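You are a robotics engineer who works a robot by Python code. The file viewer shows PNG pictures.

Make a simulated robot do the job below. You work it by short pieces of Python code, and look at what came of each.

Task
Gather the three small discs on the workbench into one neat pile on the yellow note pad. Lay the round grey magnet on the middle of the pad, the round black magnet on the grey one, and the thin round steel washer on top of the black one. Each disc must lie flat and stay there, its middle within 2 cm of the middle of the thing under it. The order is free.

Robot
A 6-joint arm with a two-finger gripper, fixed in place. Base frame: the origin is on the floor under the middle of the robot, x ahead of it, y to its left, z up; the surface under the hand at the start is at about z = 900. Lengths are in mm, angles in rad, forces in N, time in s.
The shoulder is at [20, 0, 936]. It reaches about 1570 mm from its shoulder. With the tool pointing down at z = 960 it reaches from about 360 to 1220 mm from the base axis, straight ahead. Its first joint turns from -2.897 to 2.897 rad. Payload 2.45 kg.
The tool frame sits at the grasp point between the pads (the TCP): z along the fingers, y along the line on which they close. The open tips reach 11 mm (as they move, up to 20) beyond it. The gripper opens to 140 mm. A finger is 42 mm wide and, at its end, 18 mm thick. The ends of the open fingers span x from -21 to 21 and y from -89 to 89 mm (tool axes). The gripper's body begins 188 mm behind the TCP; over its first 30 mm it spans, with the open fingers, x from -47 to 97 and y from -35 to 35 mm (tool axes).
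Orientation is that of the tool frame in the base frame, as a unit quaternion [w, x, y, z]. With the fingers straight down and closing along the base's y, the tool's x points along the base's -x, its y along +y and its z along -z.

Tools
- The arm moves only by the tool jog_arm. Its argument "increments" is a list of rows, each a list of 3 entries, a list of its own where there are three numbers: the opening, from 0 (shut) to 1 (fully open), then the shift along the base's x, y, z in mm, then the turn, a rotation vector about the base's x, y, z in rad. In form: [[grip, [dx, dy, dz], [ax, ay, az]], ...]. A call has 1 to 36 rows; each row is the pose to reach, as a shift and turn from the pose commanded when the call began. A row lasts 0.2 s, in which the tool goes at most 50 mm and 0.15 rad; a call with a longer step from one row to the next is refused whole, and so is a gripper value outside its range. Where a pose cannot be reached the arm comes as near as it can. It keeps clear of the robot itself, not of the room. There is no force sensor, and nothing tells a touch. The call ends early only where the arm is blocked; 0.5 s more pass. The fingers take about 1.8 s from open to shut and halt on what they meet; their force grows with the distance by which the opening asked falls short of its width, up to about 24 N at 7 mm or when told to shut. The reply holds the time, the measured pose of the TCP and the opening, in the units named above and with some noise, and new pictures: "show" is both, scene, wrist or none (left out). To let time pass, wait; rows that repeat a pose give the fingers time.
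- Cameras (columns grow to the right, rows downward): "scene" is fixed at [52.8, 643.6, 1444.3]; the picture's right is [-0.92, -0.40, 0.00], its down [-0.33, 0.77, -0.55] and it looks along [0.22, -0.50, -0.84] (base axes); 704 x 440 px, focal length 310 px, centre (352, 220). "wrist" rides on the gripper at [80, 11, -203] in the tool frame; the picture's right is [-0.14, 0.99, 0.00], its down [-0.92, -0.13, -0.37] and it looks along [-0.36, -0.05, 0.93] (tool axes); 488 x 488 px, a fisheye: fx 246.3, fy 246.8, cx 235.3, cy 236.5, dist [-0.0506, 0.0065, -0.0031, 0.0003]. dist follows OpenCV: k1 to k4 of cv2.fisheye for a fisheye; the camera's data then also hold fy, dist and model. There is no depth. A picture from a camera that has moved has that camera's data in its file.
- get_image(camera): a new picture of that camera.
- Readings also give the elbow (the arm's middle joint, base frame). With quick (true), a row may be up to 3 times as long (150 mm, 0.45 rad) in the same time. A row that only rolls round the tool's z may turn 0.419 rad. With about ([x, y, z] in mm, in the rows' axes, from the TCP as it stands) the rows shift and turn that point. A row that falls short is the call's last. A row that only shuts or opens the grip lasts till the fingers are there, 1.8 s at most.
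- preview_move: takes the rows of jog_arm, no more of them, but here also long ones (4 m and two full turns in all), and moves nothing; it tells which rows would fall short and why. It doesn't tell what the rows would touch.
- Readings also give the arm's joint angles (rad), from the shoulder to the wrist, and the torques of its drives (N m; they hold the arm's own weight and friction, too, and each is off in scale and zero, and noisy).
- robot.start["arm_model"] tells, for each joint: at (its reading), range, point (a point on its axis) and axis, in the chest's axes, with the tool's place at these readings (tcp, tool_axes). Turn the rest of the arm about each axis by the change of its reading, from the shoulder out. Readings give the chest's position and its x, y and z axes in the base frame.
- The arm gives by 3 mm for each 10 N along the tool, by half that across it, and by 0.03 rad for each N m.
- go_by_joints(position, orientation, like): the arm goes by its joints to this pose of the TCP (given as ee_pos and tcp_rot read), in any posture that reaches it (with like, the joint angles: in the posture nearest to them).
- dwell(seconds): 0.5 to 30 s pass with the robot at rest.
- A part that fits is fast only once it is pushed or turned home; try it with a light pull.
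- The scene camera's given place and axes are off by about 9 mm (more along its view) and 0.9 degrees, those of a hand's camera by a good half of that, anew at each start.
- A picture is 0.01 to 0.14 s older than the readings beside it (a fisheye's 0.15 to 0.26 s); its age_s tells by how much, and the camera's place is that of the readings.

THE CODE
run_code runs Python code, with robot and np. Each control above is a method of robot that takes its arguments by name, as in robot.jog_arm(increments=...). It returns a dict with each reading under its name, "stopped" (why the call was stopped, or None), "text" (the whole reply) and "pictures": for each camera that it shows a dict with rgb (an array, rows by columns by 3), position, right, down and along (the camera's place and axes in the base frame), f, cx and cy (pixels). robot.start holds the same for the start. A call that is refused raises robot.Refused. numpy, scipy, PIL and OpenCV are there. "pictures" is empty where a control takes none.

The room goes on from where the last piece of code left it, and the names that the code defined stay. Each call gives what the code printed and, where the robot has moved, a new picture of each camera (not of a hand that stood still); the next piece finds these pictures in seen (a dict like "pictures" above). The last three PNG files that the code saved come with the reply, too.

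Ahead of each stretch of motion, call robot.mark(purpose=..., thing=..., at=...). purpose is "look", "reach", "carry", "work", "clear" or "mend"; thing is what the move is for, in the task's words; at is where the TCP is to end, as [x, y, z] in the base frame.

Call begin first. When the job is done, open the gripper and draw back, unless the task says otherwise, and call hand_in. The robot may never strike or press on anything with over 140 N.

Request:
begin()

```text
The code runs in /workdir/runs/start0.
t: 0.0
ee_pos: [544.3, 470.1, 1091.9]
tcp_rot: [0.0, 0.0, 1.0, 0.001]
finger_gap: 140.0
joint angles: [-0.73, 0.202, 0.0, 1.826, 0.0, 1.114, 0.73]
joint torques: [-1.06, -43.97, 3.13, -18.03, 0.15, -0.38, -0.13]
elbow: [160.7, 125.6, 1612.3]
chest position: [0.5, 0.4, 935.1]
chest axes: [[1.0, 0.0, -0.0001], [0.0, 1.0, -0.0001], [0.0001, 0.0001, 1.0]]
at 0 s; pictures: scene, wrist
```

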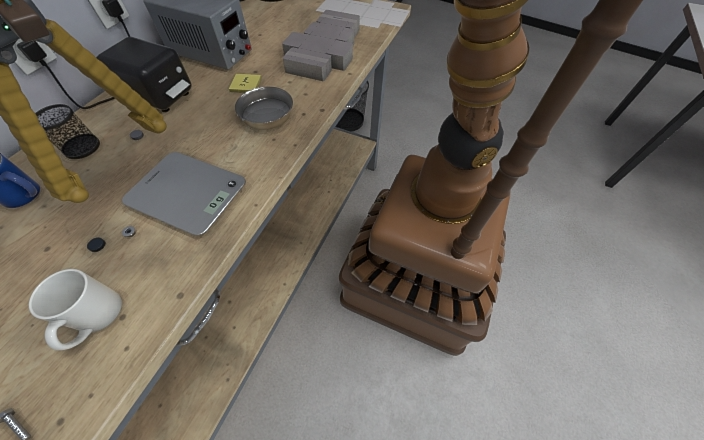

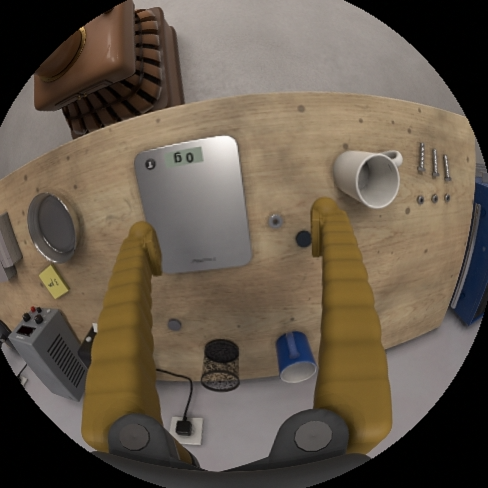

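```python
from PIL import Image
import cv2
print(robot.start.keys())
for k,v in robot.start.items():
    if k!='pictures': print(k,v)
for k,p in robot.start['pictures'].items():
    print(k,{a:b for a,b in p.items() if a!='rgb'})
s=robot.start['pictures']['scene']['rgb']; w=robot.start['pictures']['wrist']['rgb']
Image.fromarray(s[0:330,0:400]).resize((1600,1320),Image.BICUBIC).save('s.png')
Image.fromarray(w).resize((1464,1464),Image.BICUBIC).save('w.png')
```

```text
dict_keys(['stopped', 'text', 't', 'ee_pos', 'tcp_rot', 'finger_gap', 'joint angles', 'joint torques', 'elbow', 'chest position', 'chest axes', 'pictures', 'arm_model'])
stopped None
text t: 0.0
ee_pos: [544.3, 470.1, 1091.9]
tcp_rot: [0.0, 0.0, 1.0, 0.001]
finger_gap: 140.0
joint angles: [-0.73, 0.202, 0.0, 1.826, 0.0, 1.114, 0.73]
joint torques: [-1.06, -43.97, 3.13, -18.03, 0.15, -0.38, -0.13]
elbow: [160.7, 125.6, 1612.3]
chest position: [0.5, 0.4, 935.1]
chest axes: [[1.0, 0.0, -0.0001], [0.0, 1.0, -0.0001], [0.0001, 0.0001, 1.0]]
t 0.0
ee_pos [544.3, 470.1, 1091.9]
tcp_rot [0.0, 0.0, 1.0, 0.001]
finger_gap 140.0
joint angles [-0.73, 0.202, 0.0, 1.826, 0.0, 1.114, 0.73]
joint torques [-1.06, -43.97, 3.13, -18.03, 0.15, -0.38, -0.13]
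elbow [160.7, 125.6, 1612.3]
chest position [0.5, 0.4, 935.1]
chest axes [[1.0, 0.0, -0.0001], [0.0, 1.0, -0.0001], [0.0001, 0.0001, 1.0]]
arm_model {'at': [-0.73042, 0.20246, 0.0, 1.82561, 0.00017, 1.11352, 0.73025], 'range': [[-2.86234, 2.86234], [-1.46608, 2.05949], [0.0, 0.0], [0.03491, 2.56563], [-2.86234, 2.86234], [-2.00713, 2.00713], [-3.00197, 3.00197]], 'point': [[20.0, -0.1, -216.9], [19.9, -0.1, 0.3], [51.4, 28.1, 206.0], [159.9, 125.2, 676.3], [293.3, 244.8, 641.8], [543.3, 468.7, 476.6], [543.3, 468.7, 406.6]], 'axis': [[0.0001, 0.0001, -1.0], [-0.6672, 0.7449, 0.0], [0.0, 0.0, 0.0], [-0.6672, 0.7449, 0.0], [0.6684, 0.5986, -0.4415], [-0.6671, 0.745, 0.0002], [-0.0001, 0.0002, -1.0]], 'slides': [False, False, False, False, False, False, False], 'tcp': [543.3, 468.7, 156.6], 'tool_axes': [[-1.0, 0.0, 0.0001], [0.0, 1.0, 0.0002], [-0.0001, 0.0002, -1.0]]}
scene {'position': array([  52.8,  643.6, 1444.3]), 'right': array([-0.9183, -0.3958,  0.    ]), 'down': array([-0.3308,  0.7674, -0.5492]), 'along': array([ 0.2174, -0.5044, -0.8357]), 'f': 309.5, 'cx': 352.0, 'cy': 220.0, 'age_s': 0.039}
wrist {'position': array([ 462.6,  480.5, 1296.5]), 'right': array([1.373e-01, 9.905e-01, 4.000e-04]), 'down': array([ 0.9206, -0.1277,  0.3688]), 'along': array([ 0.3654, -0.0503, -0.9295]), 'f': 246.3, 'cx': 235.3, 'cy': 236.5, 'fy': 246.8, 'dist': array([-0.0506,  0.0065, -0.0031,  0.0003]), 'model': 'fisheye', 'age_s': 0.197}
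at 0 s; pictures: s.png, w.png
```

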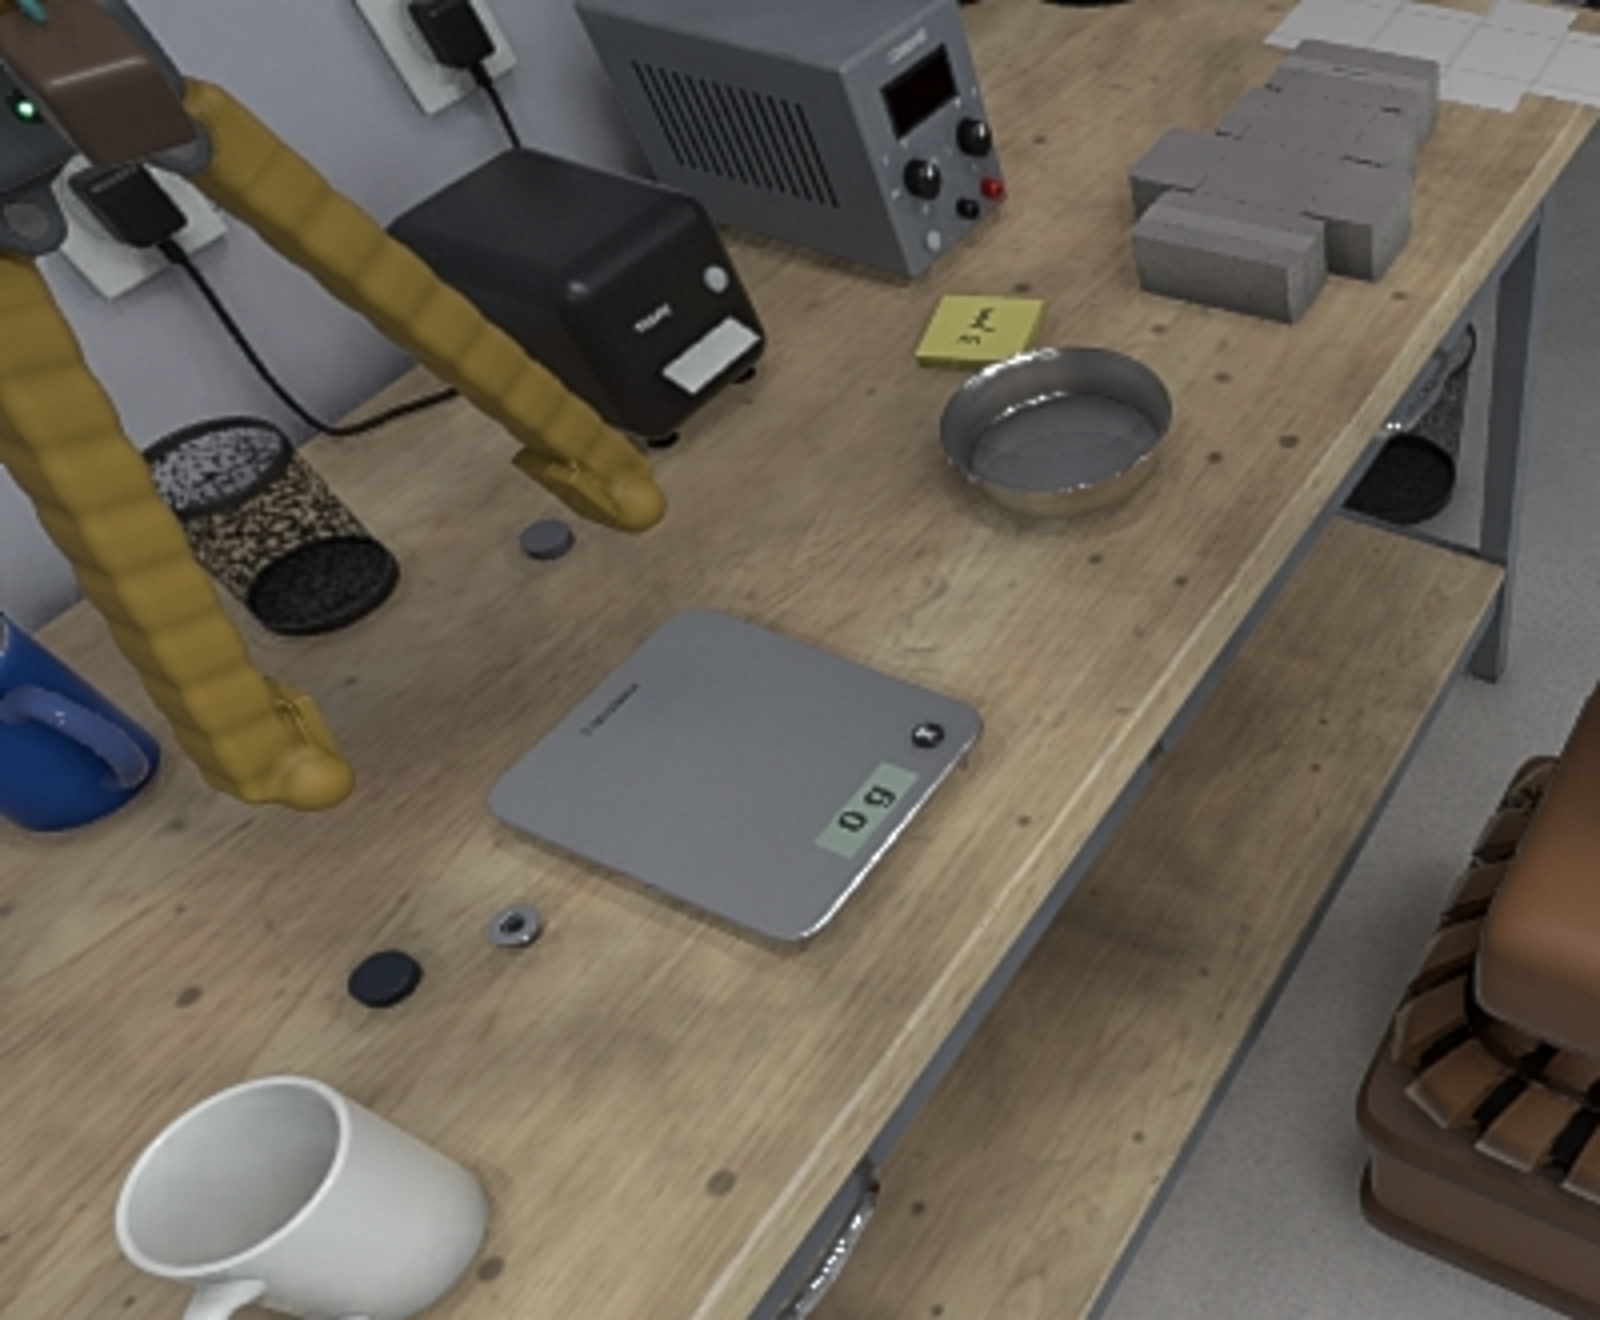

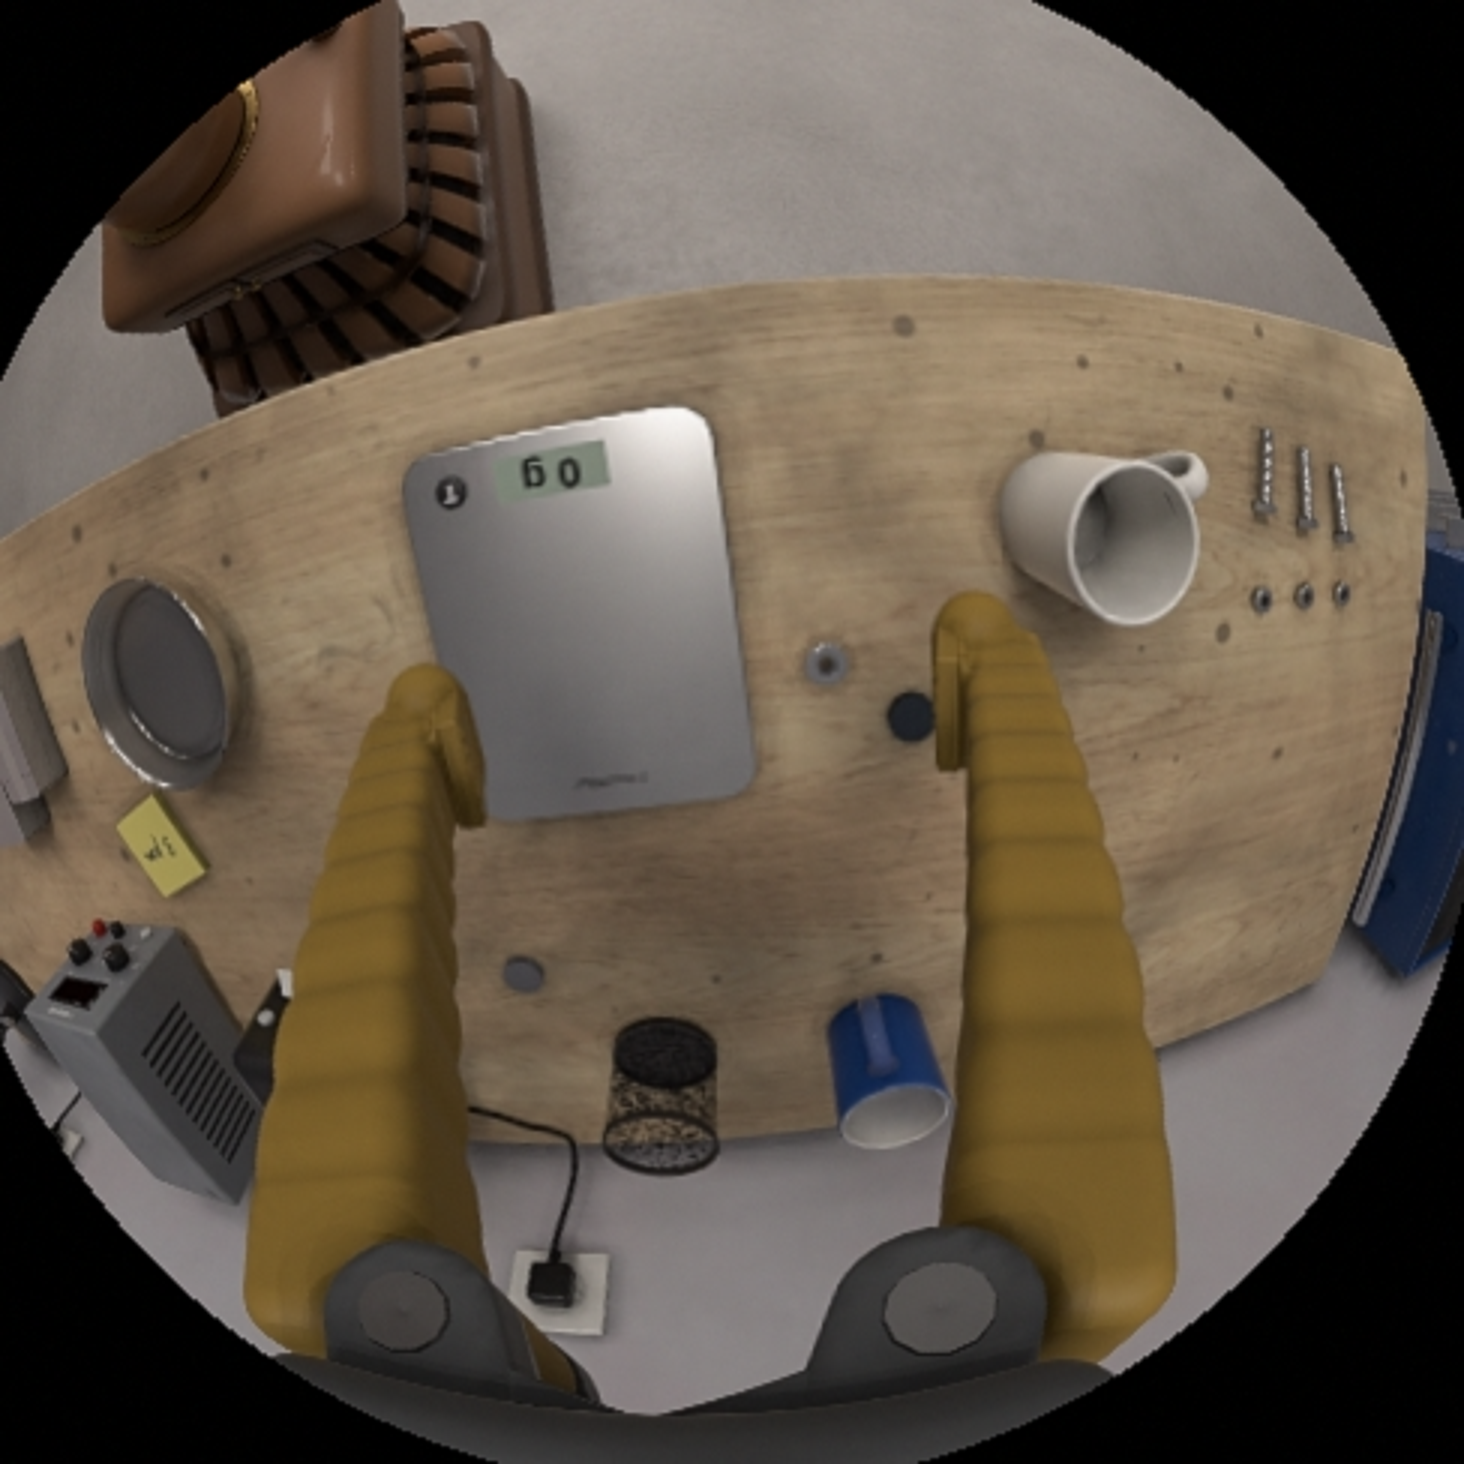

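```python
from scipy.spatial.transform import Rotation as Rot
from scipy.optimize import least_squares
np.set_printoptions(precision=2,suppress=True)
def ray(p,uv):
    u,v=uv
    if p.get('model')=='fisheye':
        x=(u-p['cx'])/p['f']; y=(v-p['cy'])/p['fy']; rd=np.hypot(x,y); th=rd; k=p['dist']
        for _ in range(30):
            th=rd/(1+k[0]*th**2+k[1]*th**4+k[2]*th**6+k[3]*th**8)
        d=np.array([np.sin(th)*x/rd,np.sin(th)*y/rd,np.cos(th)])
    else:
        d=np.array([(u-p['cx'])/p['f'],(v-p['cy'])/p['f'],1.])
    d=d[0]*np.array(p['right'])+d[1]*np.array(p['down'])+d[2]*np.array(p['along'])
    return np.array(p['position'],float),d/np.linalg.norm(d)
def proj(p,X):
    X=np.asarray(X,float)-p['position']
    c=np.stack([X@p['right'],X@p['down'],X@p['along']],-1)
    if p.get('model')=='fisheye':
        r=np.hypot(c[...,0],c[...,1]); th=np.arctan2(r,c[...,2]); k=p['dist']
        rd=th*(1+k[0]*th**2+k[1]*th**4+k[2]*th**6+k[3]*th**8)
        return np.stack([p['cx']+p['f']*rd*c[...,0]/r,p['cy']+p['fy']*rd*c[...,1]/r],-1)
    return np.stack([p['cx']+p['f']*c[...,0]/c[...,2],p['cy']+p['f']*c[...,1]/c[...,2]],-1)
def onz(p,uv,z):
    o,d=ray(p,uv); return o+d*(z-o[2])/d[2]
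def tri(rs):
    A=np.zeros((3,3));b=np.zeros(3)
    for o,d in rs:
        M=np.eye(3)-np.outer(d,d);A+=M;b+=M@o
    X=np.linalg.solve(A,b)
    return X,[np.linalg.norm(np.cross(X-o,d)) for o,d in rs]
r=robot.get_image(camera='wrist'); print(r.keys(), r['text'])
def avg(cam,n=8):
    ims=[];ps=[]
    for i in range(n):
        r=robot.get_image(camera=cam); p=r['pictures'][cam]; ims.append(p['rgb'].astype(float)); ps.append(p)
    q=dict(p); q['rgb']=np.mean(ims,0)
    for k in ['position','right','down','along']: q[k]=np.mean([x[k] for x in ps],0)
    return q
S0=avg('scene');W0=avg('wrist')
print(W0['position'],S0['position'])
pts={'grey':((546/4,538/4),(523/3,974/3)),'black':((384/4,977/4),(911/3,717/3)),'washer':((515/4,926/4),(826/3,663/3)),'pad':((981/4,327/4),(160/3,845/3)),
'knot':((721/4,1183/4),(903/3,326/3)),'knot2':((489/4,1269/4),(1037/3,439/3)),'knot3':((1023/4,820/4),(474/3,361/3)),'btn':((927/4,735/4),(451/3,493/3))}
for k,(a,b) in pts.items():
    print(k,tri([ray(S0,a),ray(W0,b)]),onz(S0,a,903),onz(W0,b,903))
def crop(p,c,h=20,s=12):
    im=np.clip(p['rgb'],0,255).astype(np.uint8); x0=int(round(c[0]))-h;y0=int(round(c[1]))-h
    return Image.fromarray(im).crop((x0,y0,x0+2*h,y0+2*h)).resize((2*h*s,2*h*s),Image.BICUBIC),(x0,y0)
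def sheet(ims,name,cols=4):
    w=max(i.size[0] for i in ims);h=max(i.size[1] for i in ims);rows=(len(ims)+cols-1)//cols
    S=Image.new('RGB',(w*cols,h*rows))
    for n,i in enumerate(ims): S.paste(i,((n%cols)*w,(n//cols)*h))
    S.save(name)
ims=[]
for j,P in enumerate([S0,W0]):
    for k in ['grey','black','washer','pad']:
        i,o=crop(P,pts[k][j],20,10); ims.append(i); print(k,o)
sheet(ims,'c.png')
```

```text
dict_keys(['stopped', 'text', 'taken', 'pictures']) taken
[ 462.6  480.5 1296.5] [  52.8  643.6 1444.3]
grey (array([804.93, 296.01, 901.91]), [np.float64(1.908240065828962), np.float64(1.9082400658288303)]) [803.19 294.75 903.  ] [804.37 298.42 903.  ]
black (array([633.65, 574.67, 910.09]), [np.float64(2.9314284833063198), np.float64(2.9314284833064472)]) [638.65 571.6  903.  ] [638.74 579.04 903.  ]
washer (array([594.38, 527.08, 911.56]), [np.float64(2.456488858313949), np.float64(2.4564888583139273)]) [601.3  523.22 903.  ] [598.66 530.35 903.  ]
pad (array([672.77,  -2.11, 906.94]), [np.float64(0.7270875284809719), np.float64(0.7270875284809226)]) [678.01  -7.99 903.  ] [674.57  -5.83 903.  ]
knot (array([412.95, 591.45, 905.17]), [np.float64(2.0030738135388866), np.float64(2.0030738135387907)]) [413.27 589.51 903.  ] [413.5  593.95 903.  ]
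knot2 (array([478.49, 662.31, 907.55]), [np.float64(3.0621953990304798), np.float64(3.062195399030571)]) [479.68 660.   903.  ] [480.19 667.46 903.  ]
knot3 (array([399.88, 363.28, 903.21]), [np.float64(0.40939240645344227), np.float64(0.4093924064534639)]) [400.03 363.61 903.  ] [399.72 362.8  903.  ]
btn (array([470.33, 343.26, 918.85]), [np.float64(0.25387284275646893), np.float64(0.2538728427563702)]) [482.91 334.49 903.  ] [470.59 337.22 903.  ]
grey (116, 114)
black (76, 224)
washer (109, 212)
pad (225, 62)
grey (154, 305)
black (284, 219)
washer (255, 201)
pad (33, 262)
at 0 s; pictures: c.png
```

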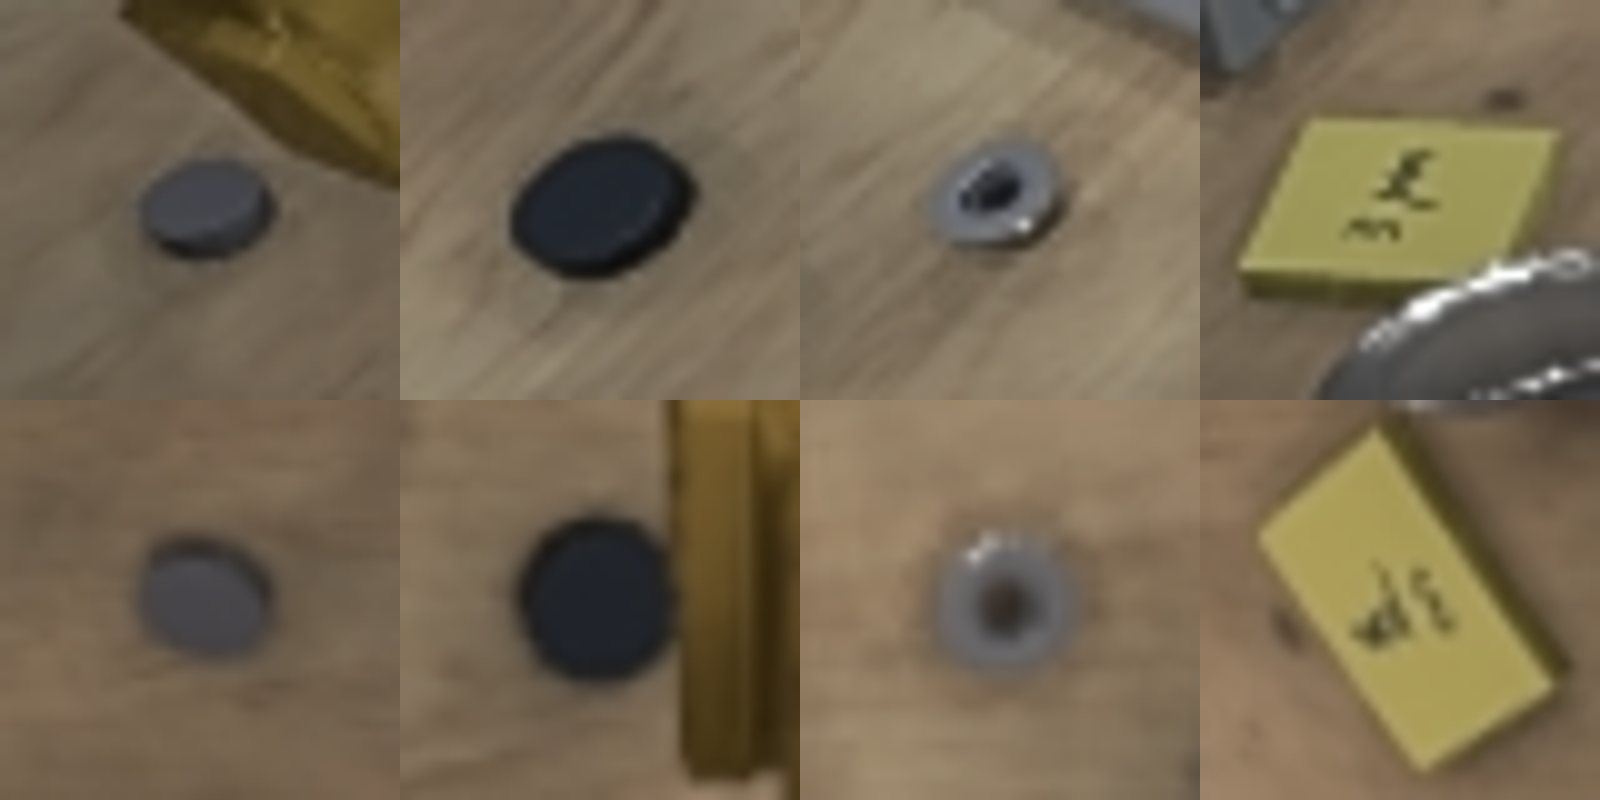

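```python
def ortho(p,x0,x1,y0,y1,z=900,s=1.5):
    xs=np.arange(x1,x0,-1/s); ys=np.arange(y1,y0,-1/s)
    X,Y=np.meshgrid(xs,ys,indexing='ij'); uv=proj(p,np.stack([X,Y,np.full_like(X,z)],-1))-0.5
    return cv2.remap(np.clip(p['rgb'],0,255).astype(np.uint8),uv[...,0].astype(np.float32),uv[...,1].astype(np.float32),cv2.INTER_CUBIC)
a=ortho(S0,330,1080,-250,800,s=1.2);b=ortho(W0,330,1080,-250,800,s=1.2)
Image.fromarray(np.vstack([a,b])).save('o.png')
ims=[crop(S0,(150,120),30,10)[0],crop(S0,(70,185),30,10)[0],crop(W0,(145,248),30,10)[0],crop(W0,(325,226),30,10)[0]]
sheet(ims,'c.png',2)
for k,(a,b) in {'cuptop':((215/4,468/4),(661/3,1142/3)),'cupbot':((324/4,585/4),(665/3,1052/3)),'mugtop':((235/4,1178/4),(1134/3,541/3)),'bowl':((1056/4,418/4),(155/3,682/3)),'red':((991/4,187/4),(99/3,927/3)),'blkbtn':((715/4,278/4),(266/3,1017/3)),'knobL':((632/4,500/4),(427/3,690/3)),'knobR':((318/4,775/4),(975/3,622/3))}.items():
    print(k,tri([ray(S0,a),ray(W0,b)]))
```

```text
cuptop (array([886.24, 387.42, 998.73]), [np.float64(4.438738012151355), np.float64(4.43873801215117)])
cupbot (array([886.26, 388.06, 911.96]), [np.float64(2.592595825268349), np.float64(2.592595825268242)])
mugtop (array([522.72, 671.31, 995.92]), [np.float64(2.889498248549798), np.float64(2.8894982485494256)])
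bowl (array([533.8 , 102.37, 939.56]), [np.float64(1.0328586533332698), np.float64(1.0328586533332507)])
red (array([ 745.73, -135.82,  930.38]), [np.float64(0.2905790348730645), np.float64(0.2905790348729406)])
blkbtn (array([788.63, 102.34, 975.76]), [np.float64(0.4829559170118599), np.float64(0.48295591701189583)])
knobL (array([ 524.38,  384.38, 1092.59]), [np.float64(0.07668807214596092), np.float64(0.07668807214601672)])
knobR (array([ 522.56,  548.55, 1095.68]), [np.float64(3.9641149074914814), np.float64(3.9641149074913424)])
at 0 s; pictures: o.png, c.png
```

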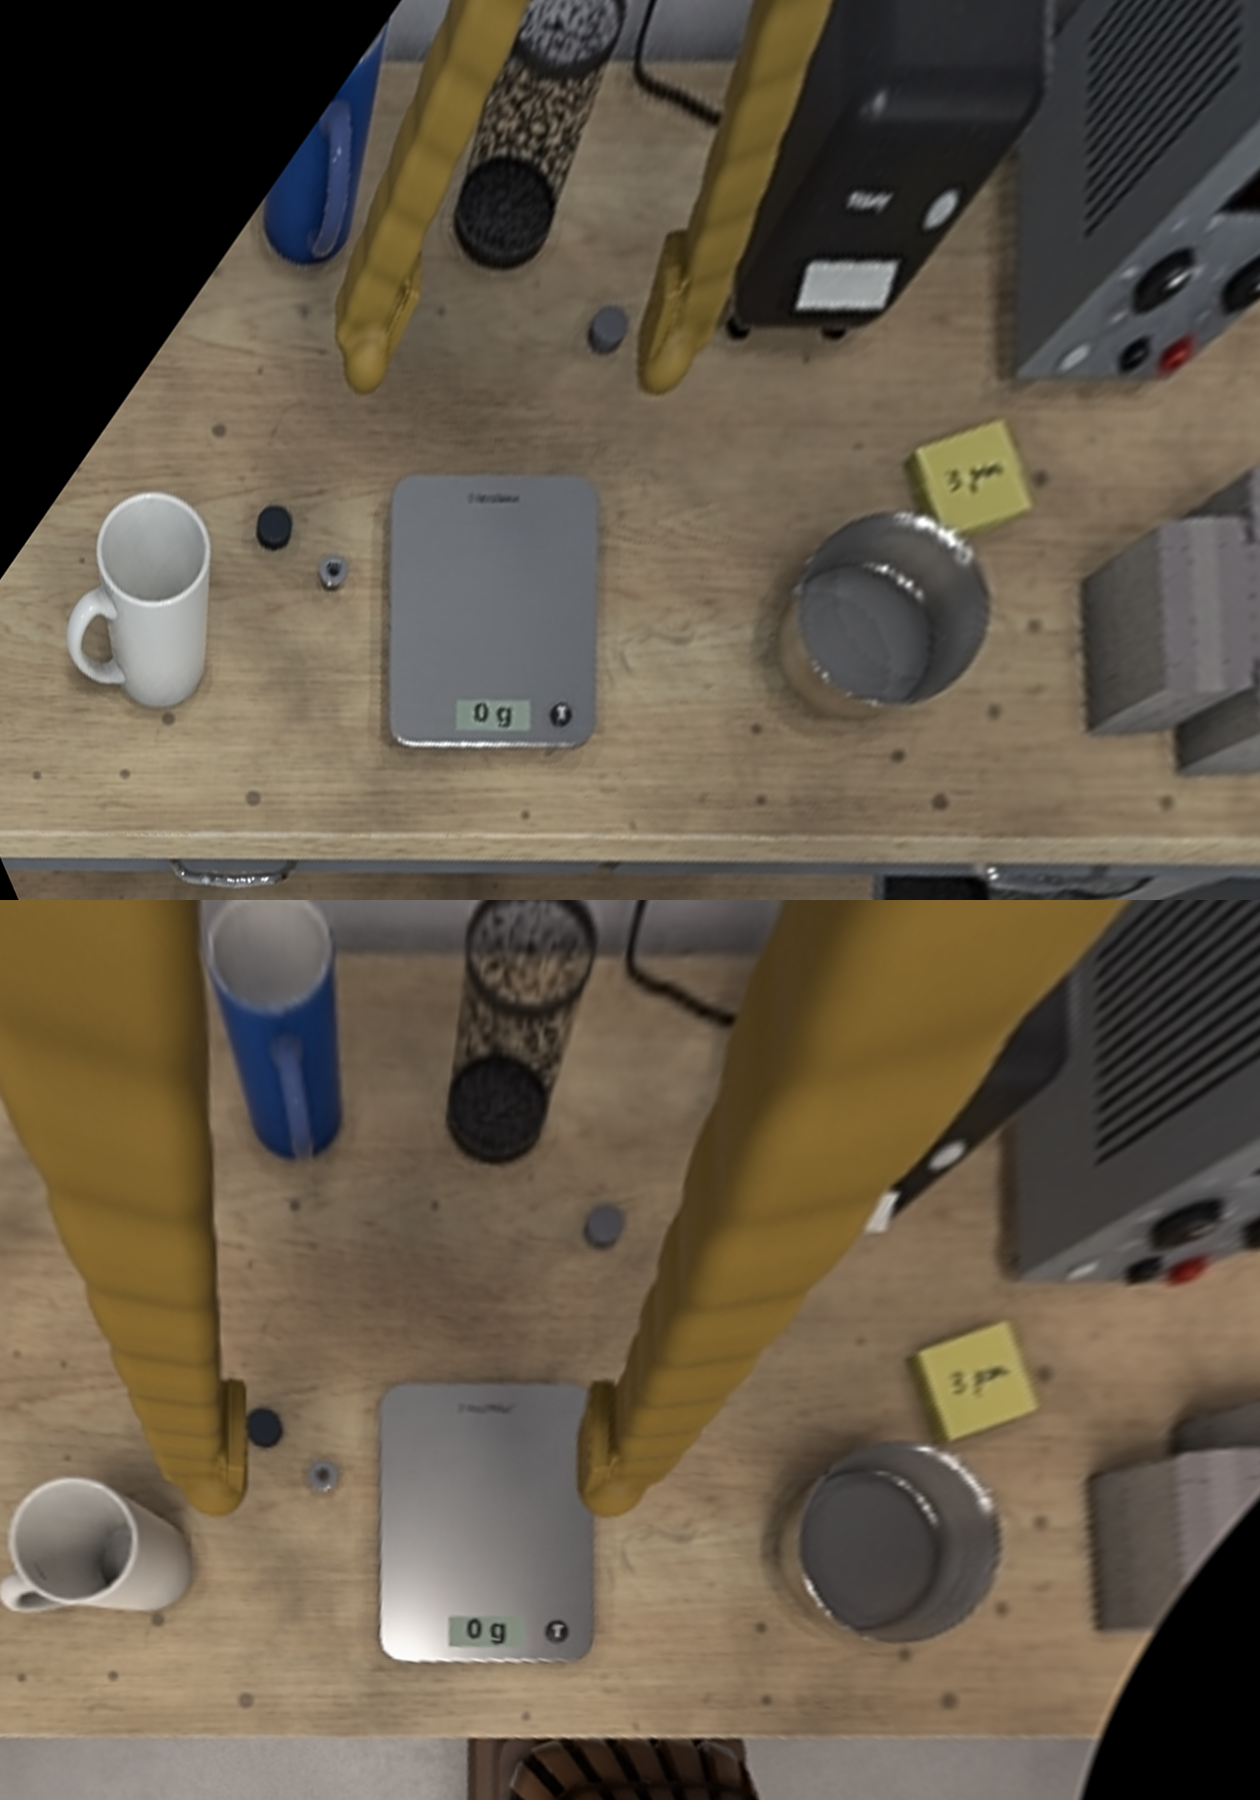

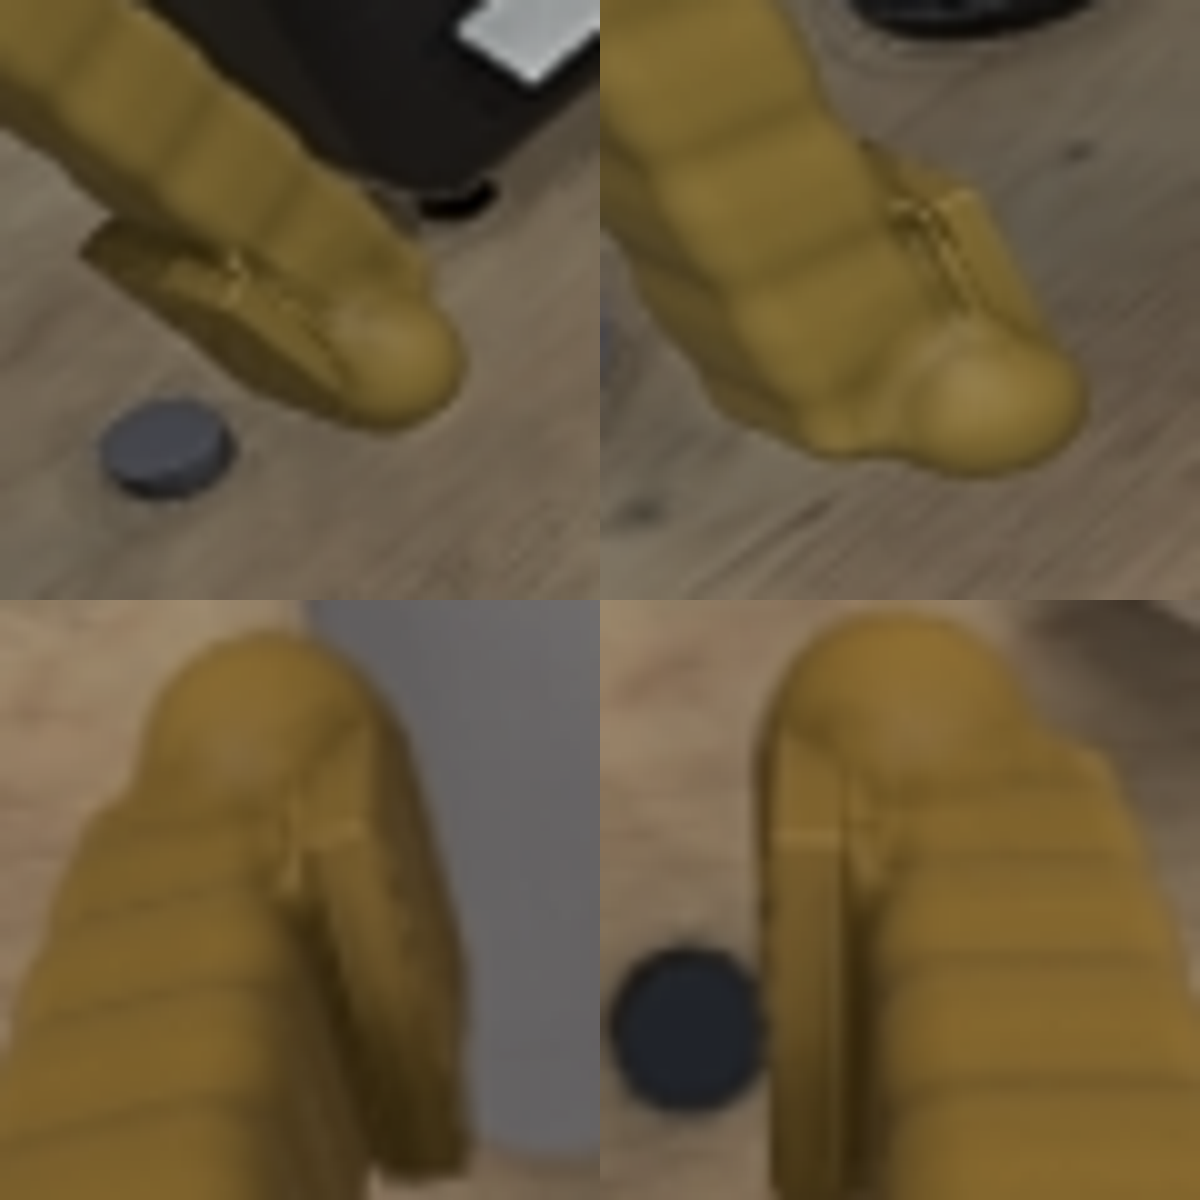

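```python
cmd={'p':np.array([544.3,470.1,1091.9]),'yaw':0.0,'g':1.0}
def plan(wps,g=None,yaw=None,vmax=42,gspan=(0,1),yspan=(0,1),nmin=2,rad=40):
    P=[cmd['p']]+[np.array(w,float) for w in wps]
    pts=[P[0]]
    for i in range(1,len(P)-1):
        a,b,c=P[i-1],P[i],P[i+1]
        r1=min(rad,0.5*np.linalg.norm(b-a));r2=min(rad,0.5*np.linalg.norm(c-b))
        s=b+(a-b)/np.linalg.norm(a-b)*r1;e=b+(c-b)/np.linalg.norm(c-b)*r2
        for t in np.linspace(0,1,15): pts.append((1-t)**2*s+2*t*(1-t)*b+t*t*e)
    pts.append(P[-1]); pts=np.array(pts)
    L=np.r_[0,np.cumsum(np.linalg.norm(np.diff(pts,axis=0),axis=1))]
    g=cmd['g'] if g is None else g; yaw=cmd['yaw'] if yaw is None else yaw
    n=nmin
    while True:
        v=np.minimum(1,np.minimum(np.arange(1,n+1)/2.5,np.arange(n,0,-1)/3.5)); u=np.cumsum(v)/v.sum()
        fy=np.clip((u-yspan[0])/(yspan[1]-yspan[0]),0,1)
        if (v/v.sum()*L[-1]).max()<=vmax and np.abs(np.diff(np.r_[0,fy])*(yaw-cmd['yaw'])).max()<0.13: break
        n+=1
    rows=[]
    for i,x in enumerate(u):
        q=np.array([np.interp(x*L[-1],L,pts[:,k]) for k in range(3)])
        f=np.clip(((i+1)/n-gspan[0])/(gspan[1]-gspan[0]),0,1)
        rows.append([float(cmd['g']+(g-cmd['g'])*f),[float(t) for t in q-cmd['p']],[0.,0.,float((yaw-cmd['yaw'])*fy[i])]])
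    return rows,P[-1],g,yaw
log=[]
def go(wps,**k):
    rows,p,g,yaw=plan(wps,**k)
    r=robot.jog_arm(increments=rows,show='none')
    cmd.update(p=p,g=g,yaw=yaw); log.append(r)
    print(len(rows),'rows; cmd',p,'stopped',r['stopped']); print(r['text'])
    return r
def Rq(q): return Rot.from_quat([q[1],q[2],q[3],q[0]]).as_matrix()
robot.mark(purpose='reach',thing='round grey magnet',at=[804,297,921])
r=go([[802,297,1000]],g=0.38,gspan=(0,0.8))
import time; time.sleep(0.4)
W1=avg('wrist');S1=avg('scene');r1=r
Image.fromarray(W1['rgb'].astype(np.uint8)).resize((1464,1464),Image.BICUBIC).save('w.png')
Image.fromarray(S1['rgb'][0:220,0:300].astype(np.uint8)).resize((1500,1100),Image.BICUBIC).save('s.png')
print({k:v for k,v in W1.items() if k!='rgb'})
```

```text
10 rows; cmd [ 802.  297. 1000.] stopped None
t: 2.5
ee_pos: [800.0, 295.2, 1000.7]
tcp_rot: [-0.002, -0.001, 1.0, 0.002]
finger_gap: 53.3
joint angles: [-0.363, 0.428, 0.0, 1.667, 0.002, 1.051, 0.36]
joint torques: [-0.6, -61.7, 3.41, -16.66, 0.34, -0.54, -0.14]
elbow: [332.3, 116.1, 1552.2]
joints allow a turn about the tool's z of: [2.618, -3.316]
chest position: [0.5, 0.4, 935.1]
chest axes: [[1.0, 0.0, -0.0001], [0.0, 1.0, -0.0001], [0.0001, 0.0001, 1.0]]
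{'position': array([ 719.6,  307.9, 1204.9]), 'right': array([0.14, 0.99, 0.  ]), 'down': array([ 0.92, -0.13,  0.37]), 'along': array([ 0.36, -0.05, -0.93]), 'f': 246.3, 'cx': 235.3, 'cy': 236.5, 'fy': 246.8, 'dist': array([-0.05,  0.01, -0.  ,  0.  ]), 'model': 'fisheye', 'age_s': 0.203}
at 2 s; pictures: scene, wrist, w.png, s.png
```

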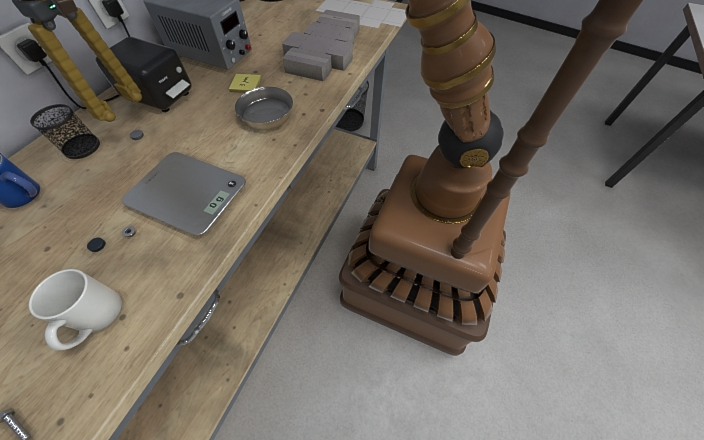

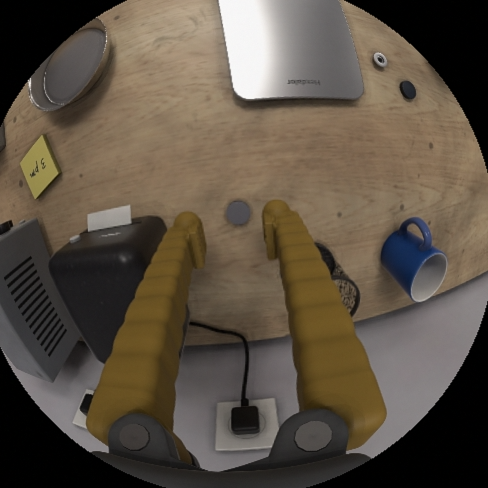

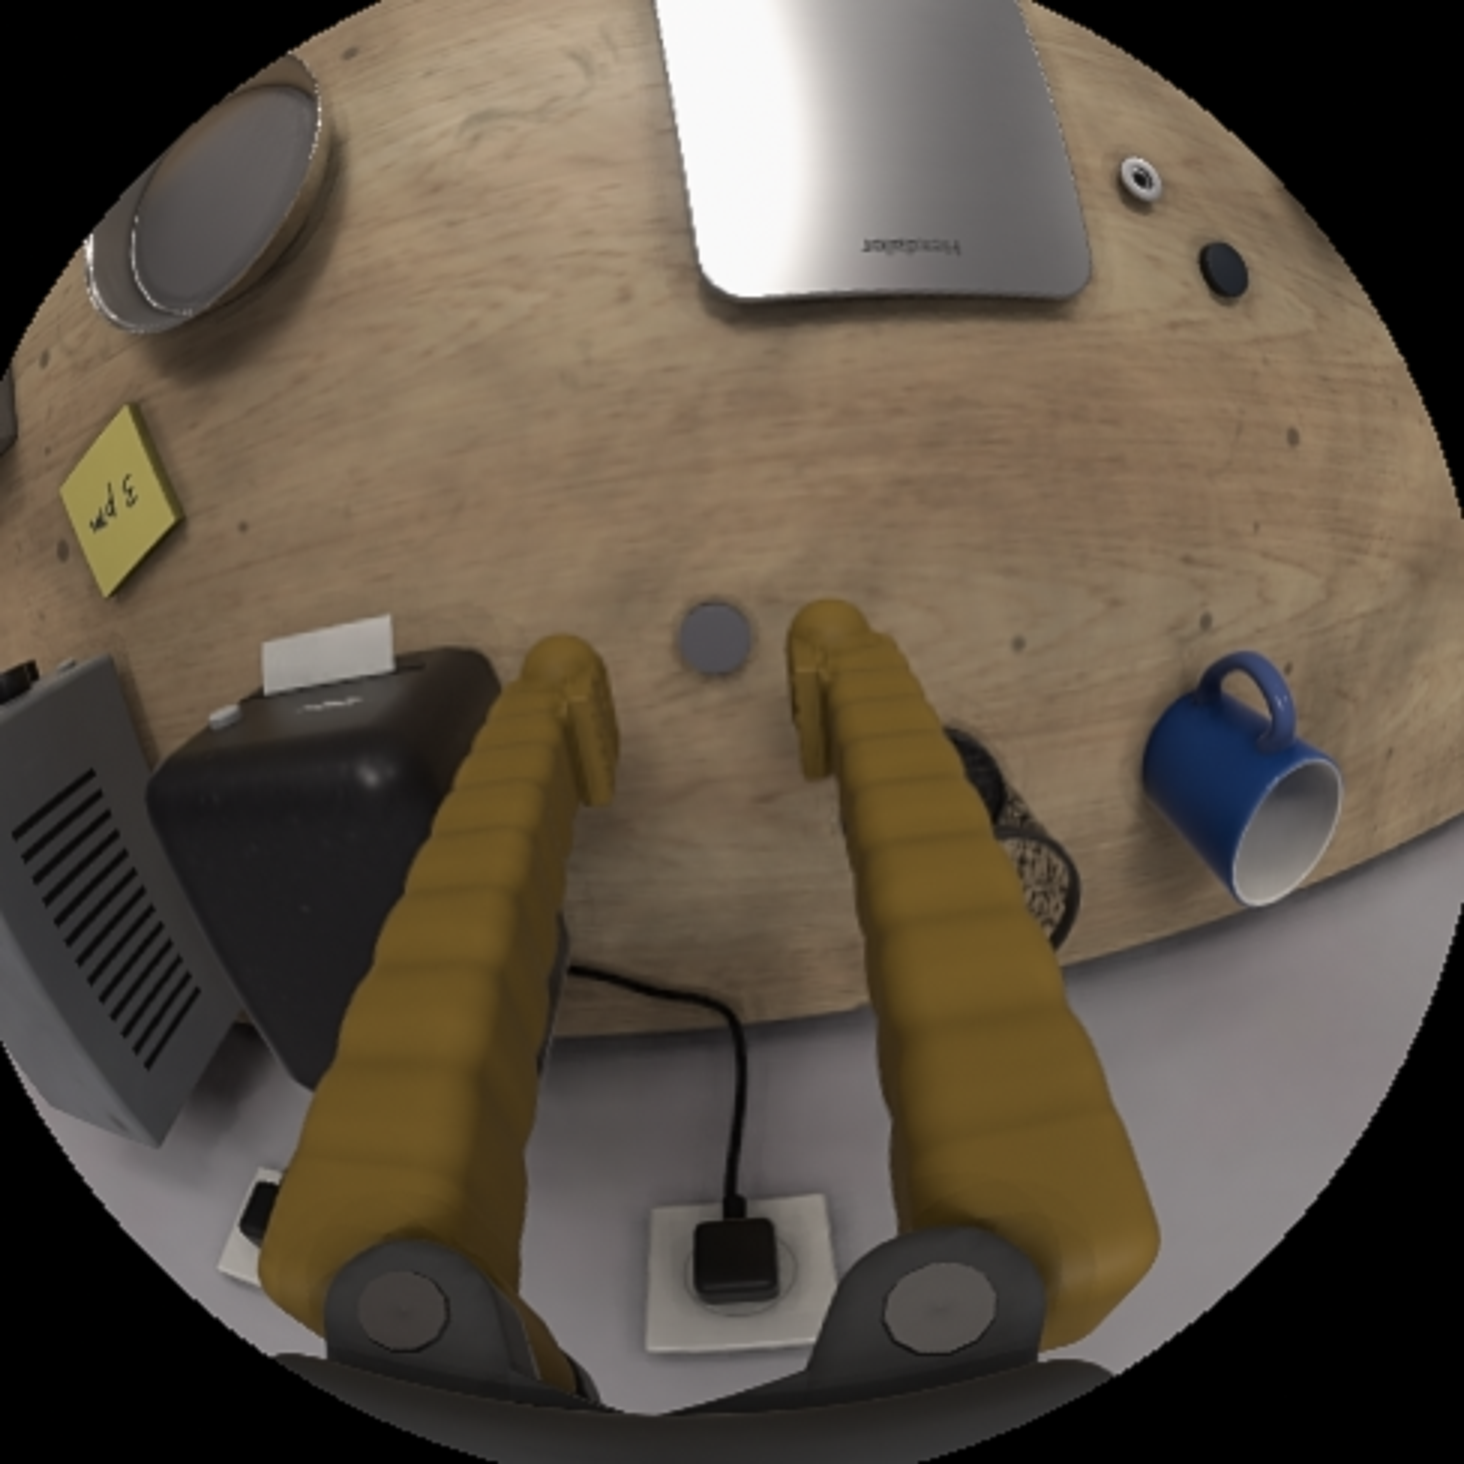

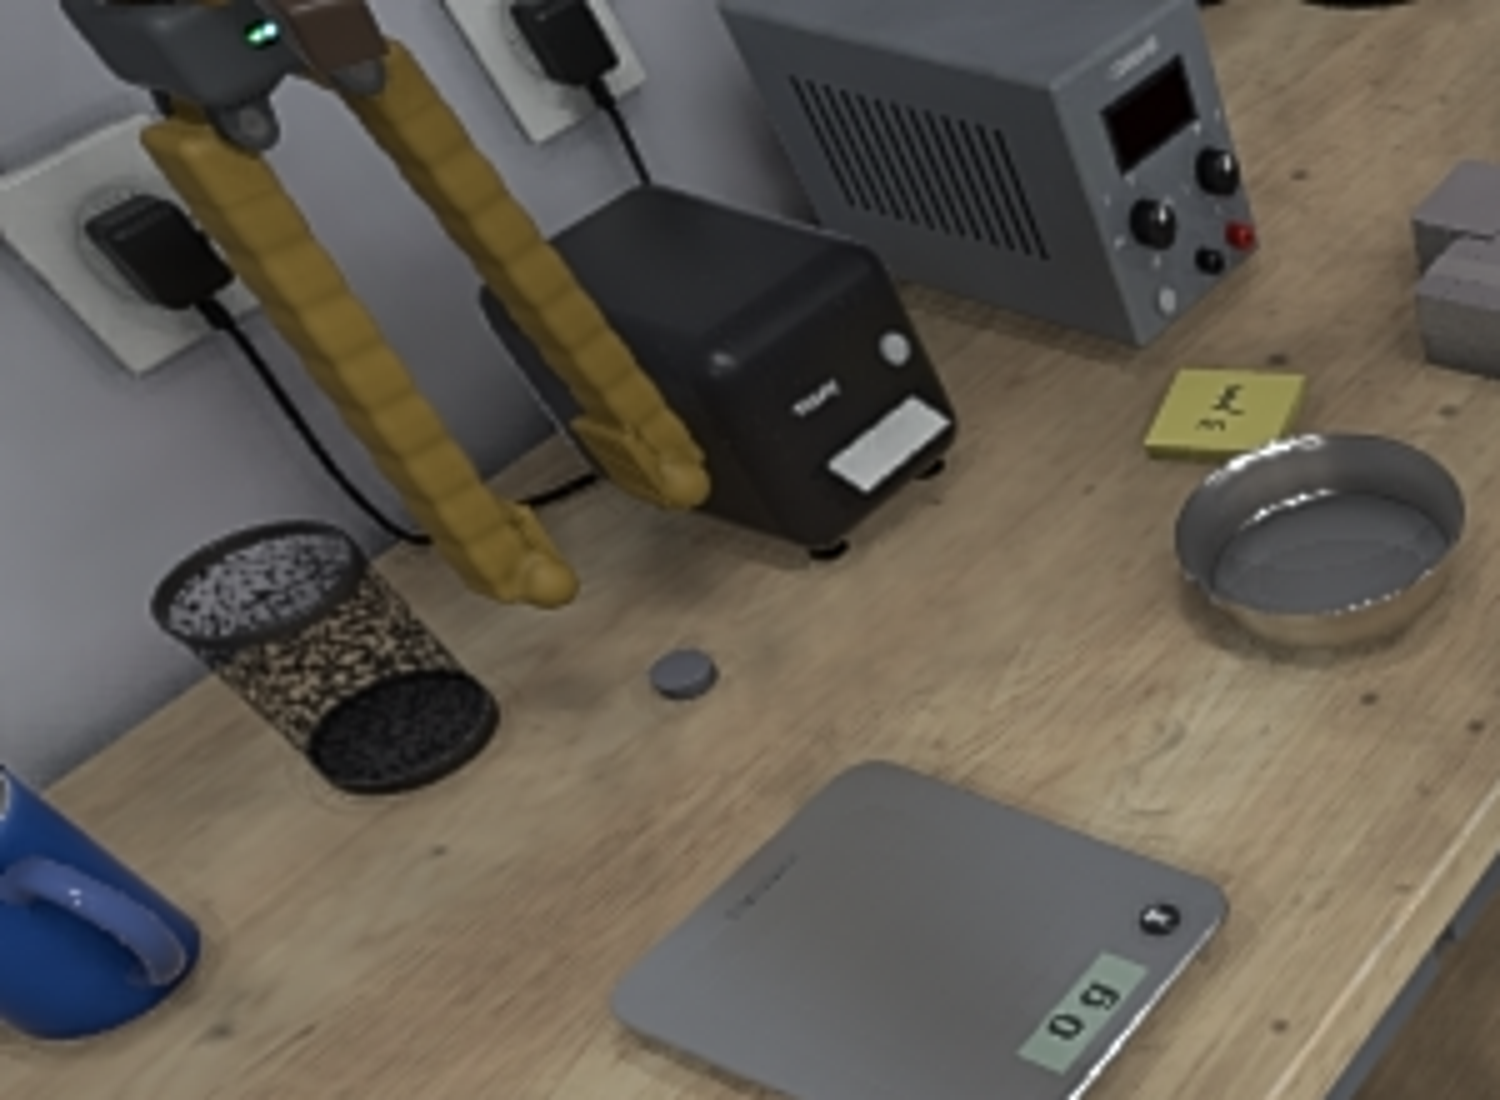

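```python
def toolpose(p):
    # tool pose from the given wrist camera data
    Rc=np.stack([p['right'],p['down'],p['along']],1)
    R=Rc@RC0.T
    return np.array(p['position'])-R@TC0,R
R0=Rq(robot.start['tcp_rot']); p0=np.array(robot.start['ee_pos'])
pw=robot.start['pictures']['wrist']
RC0=R0.T@np.stack([pw['right'],pw['down'],pw['along']],1); TC0=R0.T@(pw['position']-p0)
print(TC0,RC0, toolpose(W1)[0], Rot.from_matrix(toolpose(W1)[1]@np.diag([-1,1,-1])).as_rotvec()*1000)
def corr(p,x):
    q=dict(p); Rc=np.stack([p['right'],p['down'],p['along']],1)
    e=x[0:6] if p.get('model')=='fisheye' else x[6:12]
    Rn=Rc@Rot.from_rotvec(e[3:6]/1000).as_matrix()
    q['position']=p['position']+Rc@e[0:3]; q['right'],q['down'],q['along']=Rn.T
    return q
def woodmask(p):
    im=np.clip(p['rgb'],0,255).astype(np.uint8); hsv=cv2.cvtColor(im,cv2.COLOR_RGB2HSV)
    m=(hsv[...,0]>5)&(hsv[...,0]<28)&(hsv[...,1]>35)&(hsv[...,1]<135)&(hsv[...,2]>50)
    m=cv2.erode(m.astype(np.uint8),np.ones((5,5)))
    return m
X0,X1,Y0,Y1=400,1020,-260,860
def orth(p,z):
    xs=np.arange(X0,X1,1.);ys=np.arange(Y0,Y1,1.)
    X,Y=np.meshgrid(xs,ys,indexing='ij'); uv=(proj(p,np.stack([X,Y,np.full_like(X,z)],-1))-0.5).astype(np.float32)
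    g=np.log(p['rgb'].mean(2).astype(np.float32)+5)
    o=cv2.remap(g,uv[...,0],uv[...,1],cv2.INTER_CUBIC); m=cv2.remap(woodmask(p),uv[...,0],uv[...,1],cv2.INTER_NEAREST).astype(np.float32)
    bl=lambda a,s:cv2.GaussianBlur(a*m,(0,0),s)/(cv2.GaussianBlur(m,(0,0),s)+1e-4)
    return ((bl(o,1.5)-bl(o,7))*m).astype(np.float32),m
def match(pa,pb,z,h=22,sr=12,step=22,thr=0.7):
    A,ma=orth(pa,z);B,mb=orth(pb,z);out=[]
    for i in range(h+sr,A.shape[0]-h-sr,step):
        for j in range(h+sr,A.shape[1]-h-sr,step):
            if ma[i-h:i+h+1,j-h:j+h+1].mean()<0.995 or mb[i-h-3:i+h+4,j-h-3:j+h+4].mean()<0.98: continue
            c=cv2.matchTemplate(B[i-h-sr:i+h+sr+1,j-h-sr:j+h+sr+1],A[i-h:i+h+1,j-h:j+h+1],cv2.TM_CCOEFF_NORMED)
            a,b=np.unravel_index(c.argmax(),c.shape)
            if c[a,b]<thr or min(a,b)==0 or max(a,b)==2*sr: continue
            gr=np.array([c[a+1,b]-c[a-1,b],c[a,b+1]-c[a,b-1]])/2
            hxy=(c[a+1,b+1]+c[a-1,b-1]-c[a+1,b-1]-c[a-1,b+1])/4
            H=np.array([[c[a+1,b]+c[a-1,b]-2*c[a,b],hxy],[hxy,c[a,b+1]+c[a,b-1]-2*c[a,b]]])
            if np.linalg.eigvalsh(-H).min()<0.008: continue
            d=-np.linalg.solve(H,gr)
            if np.abs(d).max()>1: continue
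            Pa=np.array([X0+i,Y0+j,z]);Pb=Pa+np.array([a-sr+d[0],b-sr+d[1],0])
            out.append(np.r_[proj(pa,Pa),proj(pb,Pb)])
    return np.array(out)
def rays(p,uv):
    if p.get('model')=='fisheye':
        x=(uv[:,0]-p['cx'])/p['f']; y=(uv[:,1]-p['cy'])/p['fy']; rd=np.hypot(x,y); th=rd.copy(); k=p['dist']
        for _ in range(12): th=rd/(1+k[0]*th**2+k[1]*th**4+k[2]*th**6+k[3]*th**8)
        d=np.stack([np.sin(th)*x/rd,np.sin(th)*y/rd,np.cos(th)],1)
    else: d=np.stack([(uv[:,0]-p['cx'])/p['f'],(uv[:,1]-p['cy'])/p['f'],np.ones(len(uv))],1)
    return d@np.stack([p['right'],p['down'],p['along']])
def onzs(p,uv,z):
    d=rays(p,uv); return p['position']+d*((z-p['position'][2])/d[:,2])[:,None]
V={'S0':S0,'S1':S1,'W0':W0,'W1':W1}
M={}
for a,b in [('W0','W1'),('S0','W0'),('S1','W1'),('S1','W0')]:
    M[a,b]=match(V[a],V[b],900); print(a,b,len(M[a,b]))
def cam(n,x,names):
    q=corr(V[n],x)
    if n[0]=='W':
        k=13+6*names.index(n); e=x[k:k+6]; tp,_=toolpose(V[n]); R=Rot.from_rotvec(e[3:]/1000).as_matrix()
        q['position']=tp+e[:3]+R@(q['position']-tp)
        for a in ['right','down','along']: q[a]=R@q[a]
    return q
extra=[]
def solve(zs=5.):
    names=[n for n in V if n[0]=='W']
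    def res(x):
        C={n:cam(n,x,names) for n in V}; out=[]
        for (a,b),m in M.items():
            if len(m)==0: continue
            d=onzs(C[a],m[:,:2],900+x[12])-onzs(C[b],m[:,2:],900+x[12]); d=d[:,:2].ravel()/(0.6 if a[0]=='W' and b[0]=='W' else 1.0)
            out.append(np.sign(d)*np.sqrt(2*(np.sqrt(1+d*d)-1)))
        for f in extra: out.append(f(C,x))
        out.append(x[:13]/np.array([3,3,4,6,6,6,5,5,8,10,10,10,zs])); out.append(x[13:]/np.tile([.3,.3,.3,1,1,1],len(names)))
        return np.concatenate(out)
    s=least_squares(res,np.zeros(13+6*len(names)))
    cov=np.linalg.inv(s.jac.T@s.jac)
    print('wrist',s.x[:6],'scene',s.x[6:12],'z',900+s.x[12]);print('sd',np.sqrt(np.diag(cov))[:13],'rms',np.sqrt(np.mean(s.fun**2)));print(s.x[13:].reshape(-1,6))
    return s.x,{n:cam(n,s.x,names) for n in V}
x,C=solve()
for a,b in list(M):
    M[a,b]=match(C[a],C[b],900+x[12],sr=5); print(a,b,len(M[a,b]))
x,C=solve()
```

```text
[  81.7    10.81 -204.58] [[-0.14 -0.92 -0.37]
 [ 0.99 -0.13 -0.05]
 [ 0.   -0.37  0.93]] [800.55 297.87 999.99] [3.24 3.76 1.51]
W0 W1 148
S0 W0 186
S1 W1 183
S1 W0 210
wrist [ 1.5   0.15  3.89 -0.01  0.68 -6.07] scene [  4.44  -5.83 -14.23  -5.97  -0.21 -13.88] z 897.6780409069103
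sd [2.63 2.55 2.94 0.87 0.9  1.46 2.71 2.56 3.04 0.39 0.82 1.17 2.81] rms 0.44458395110914434
[[ 0.11  0.07 -0.19 -2.59  0.31 -0.06]
 [-0.09 -0.06  0.17  2.52 -0.3   0.2 ]]
W0 W1 146
S0 W0 213
S1 W1 181
S1 W0 240
wrist [ 1.51  0.12  3.93 -0.22  0.69 -6.14] scene [  4.37  -6.01 -14.66  -6.21   0.09 -14.14] z 897.5529801077213
sd [2.63 2.55 2.94 0.87 0.89 1.45 2.71 2.56 3.04 0.36 0.81 1.16 2.81] rms 0.3652840476613378
[[ 0.1   0.08 -0.18 -2.64  0.48  0.02]
 [-0.08 -0.07  0.16  2.56 -0.47  0.12]]
at 2 s; pictures: none, as the robot has not moved
```

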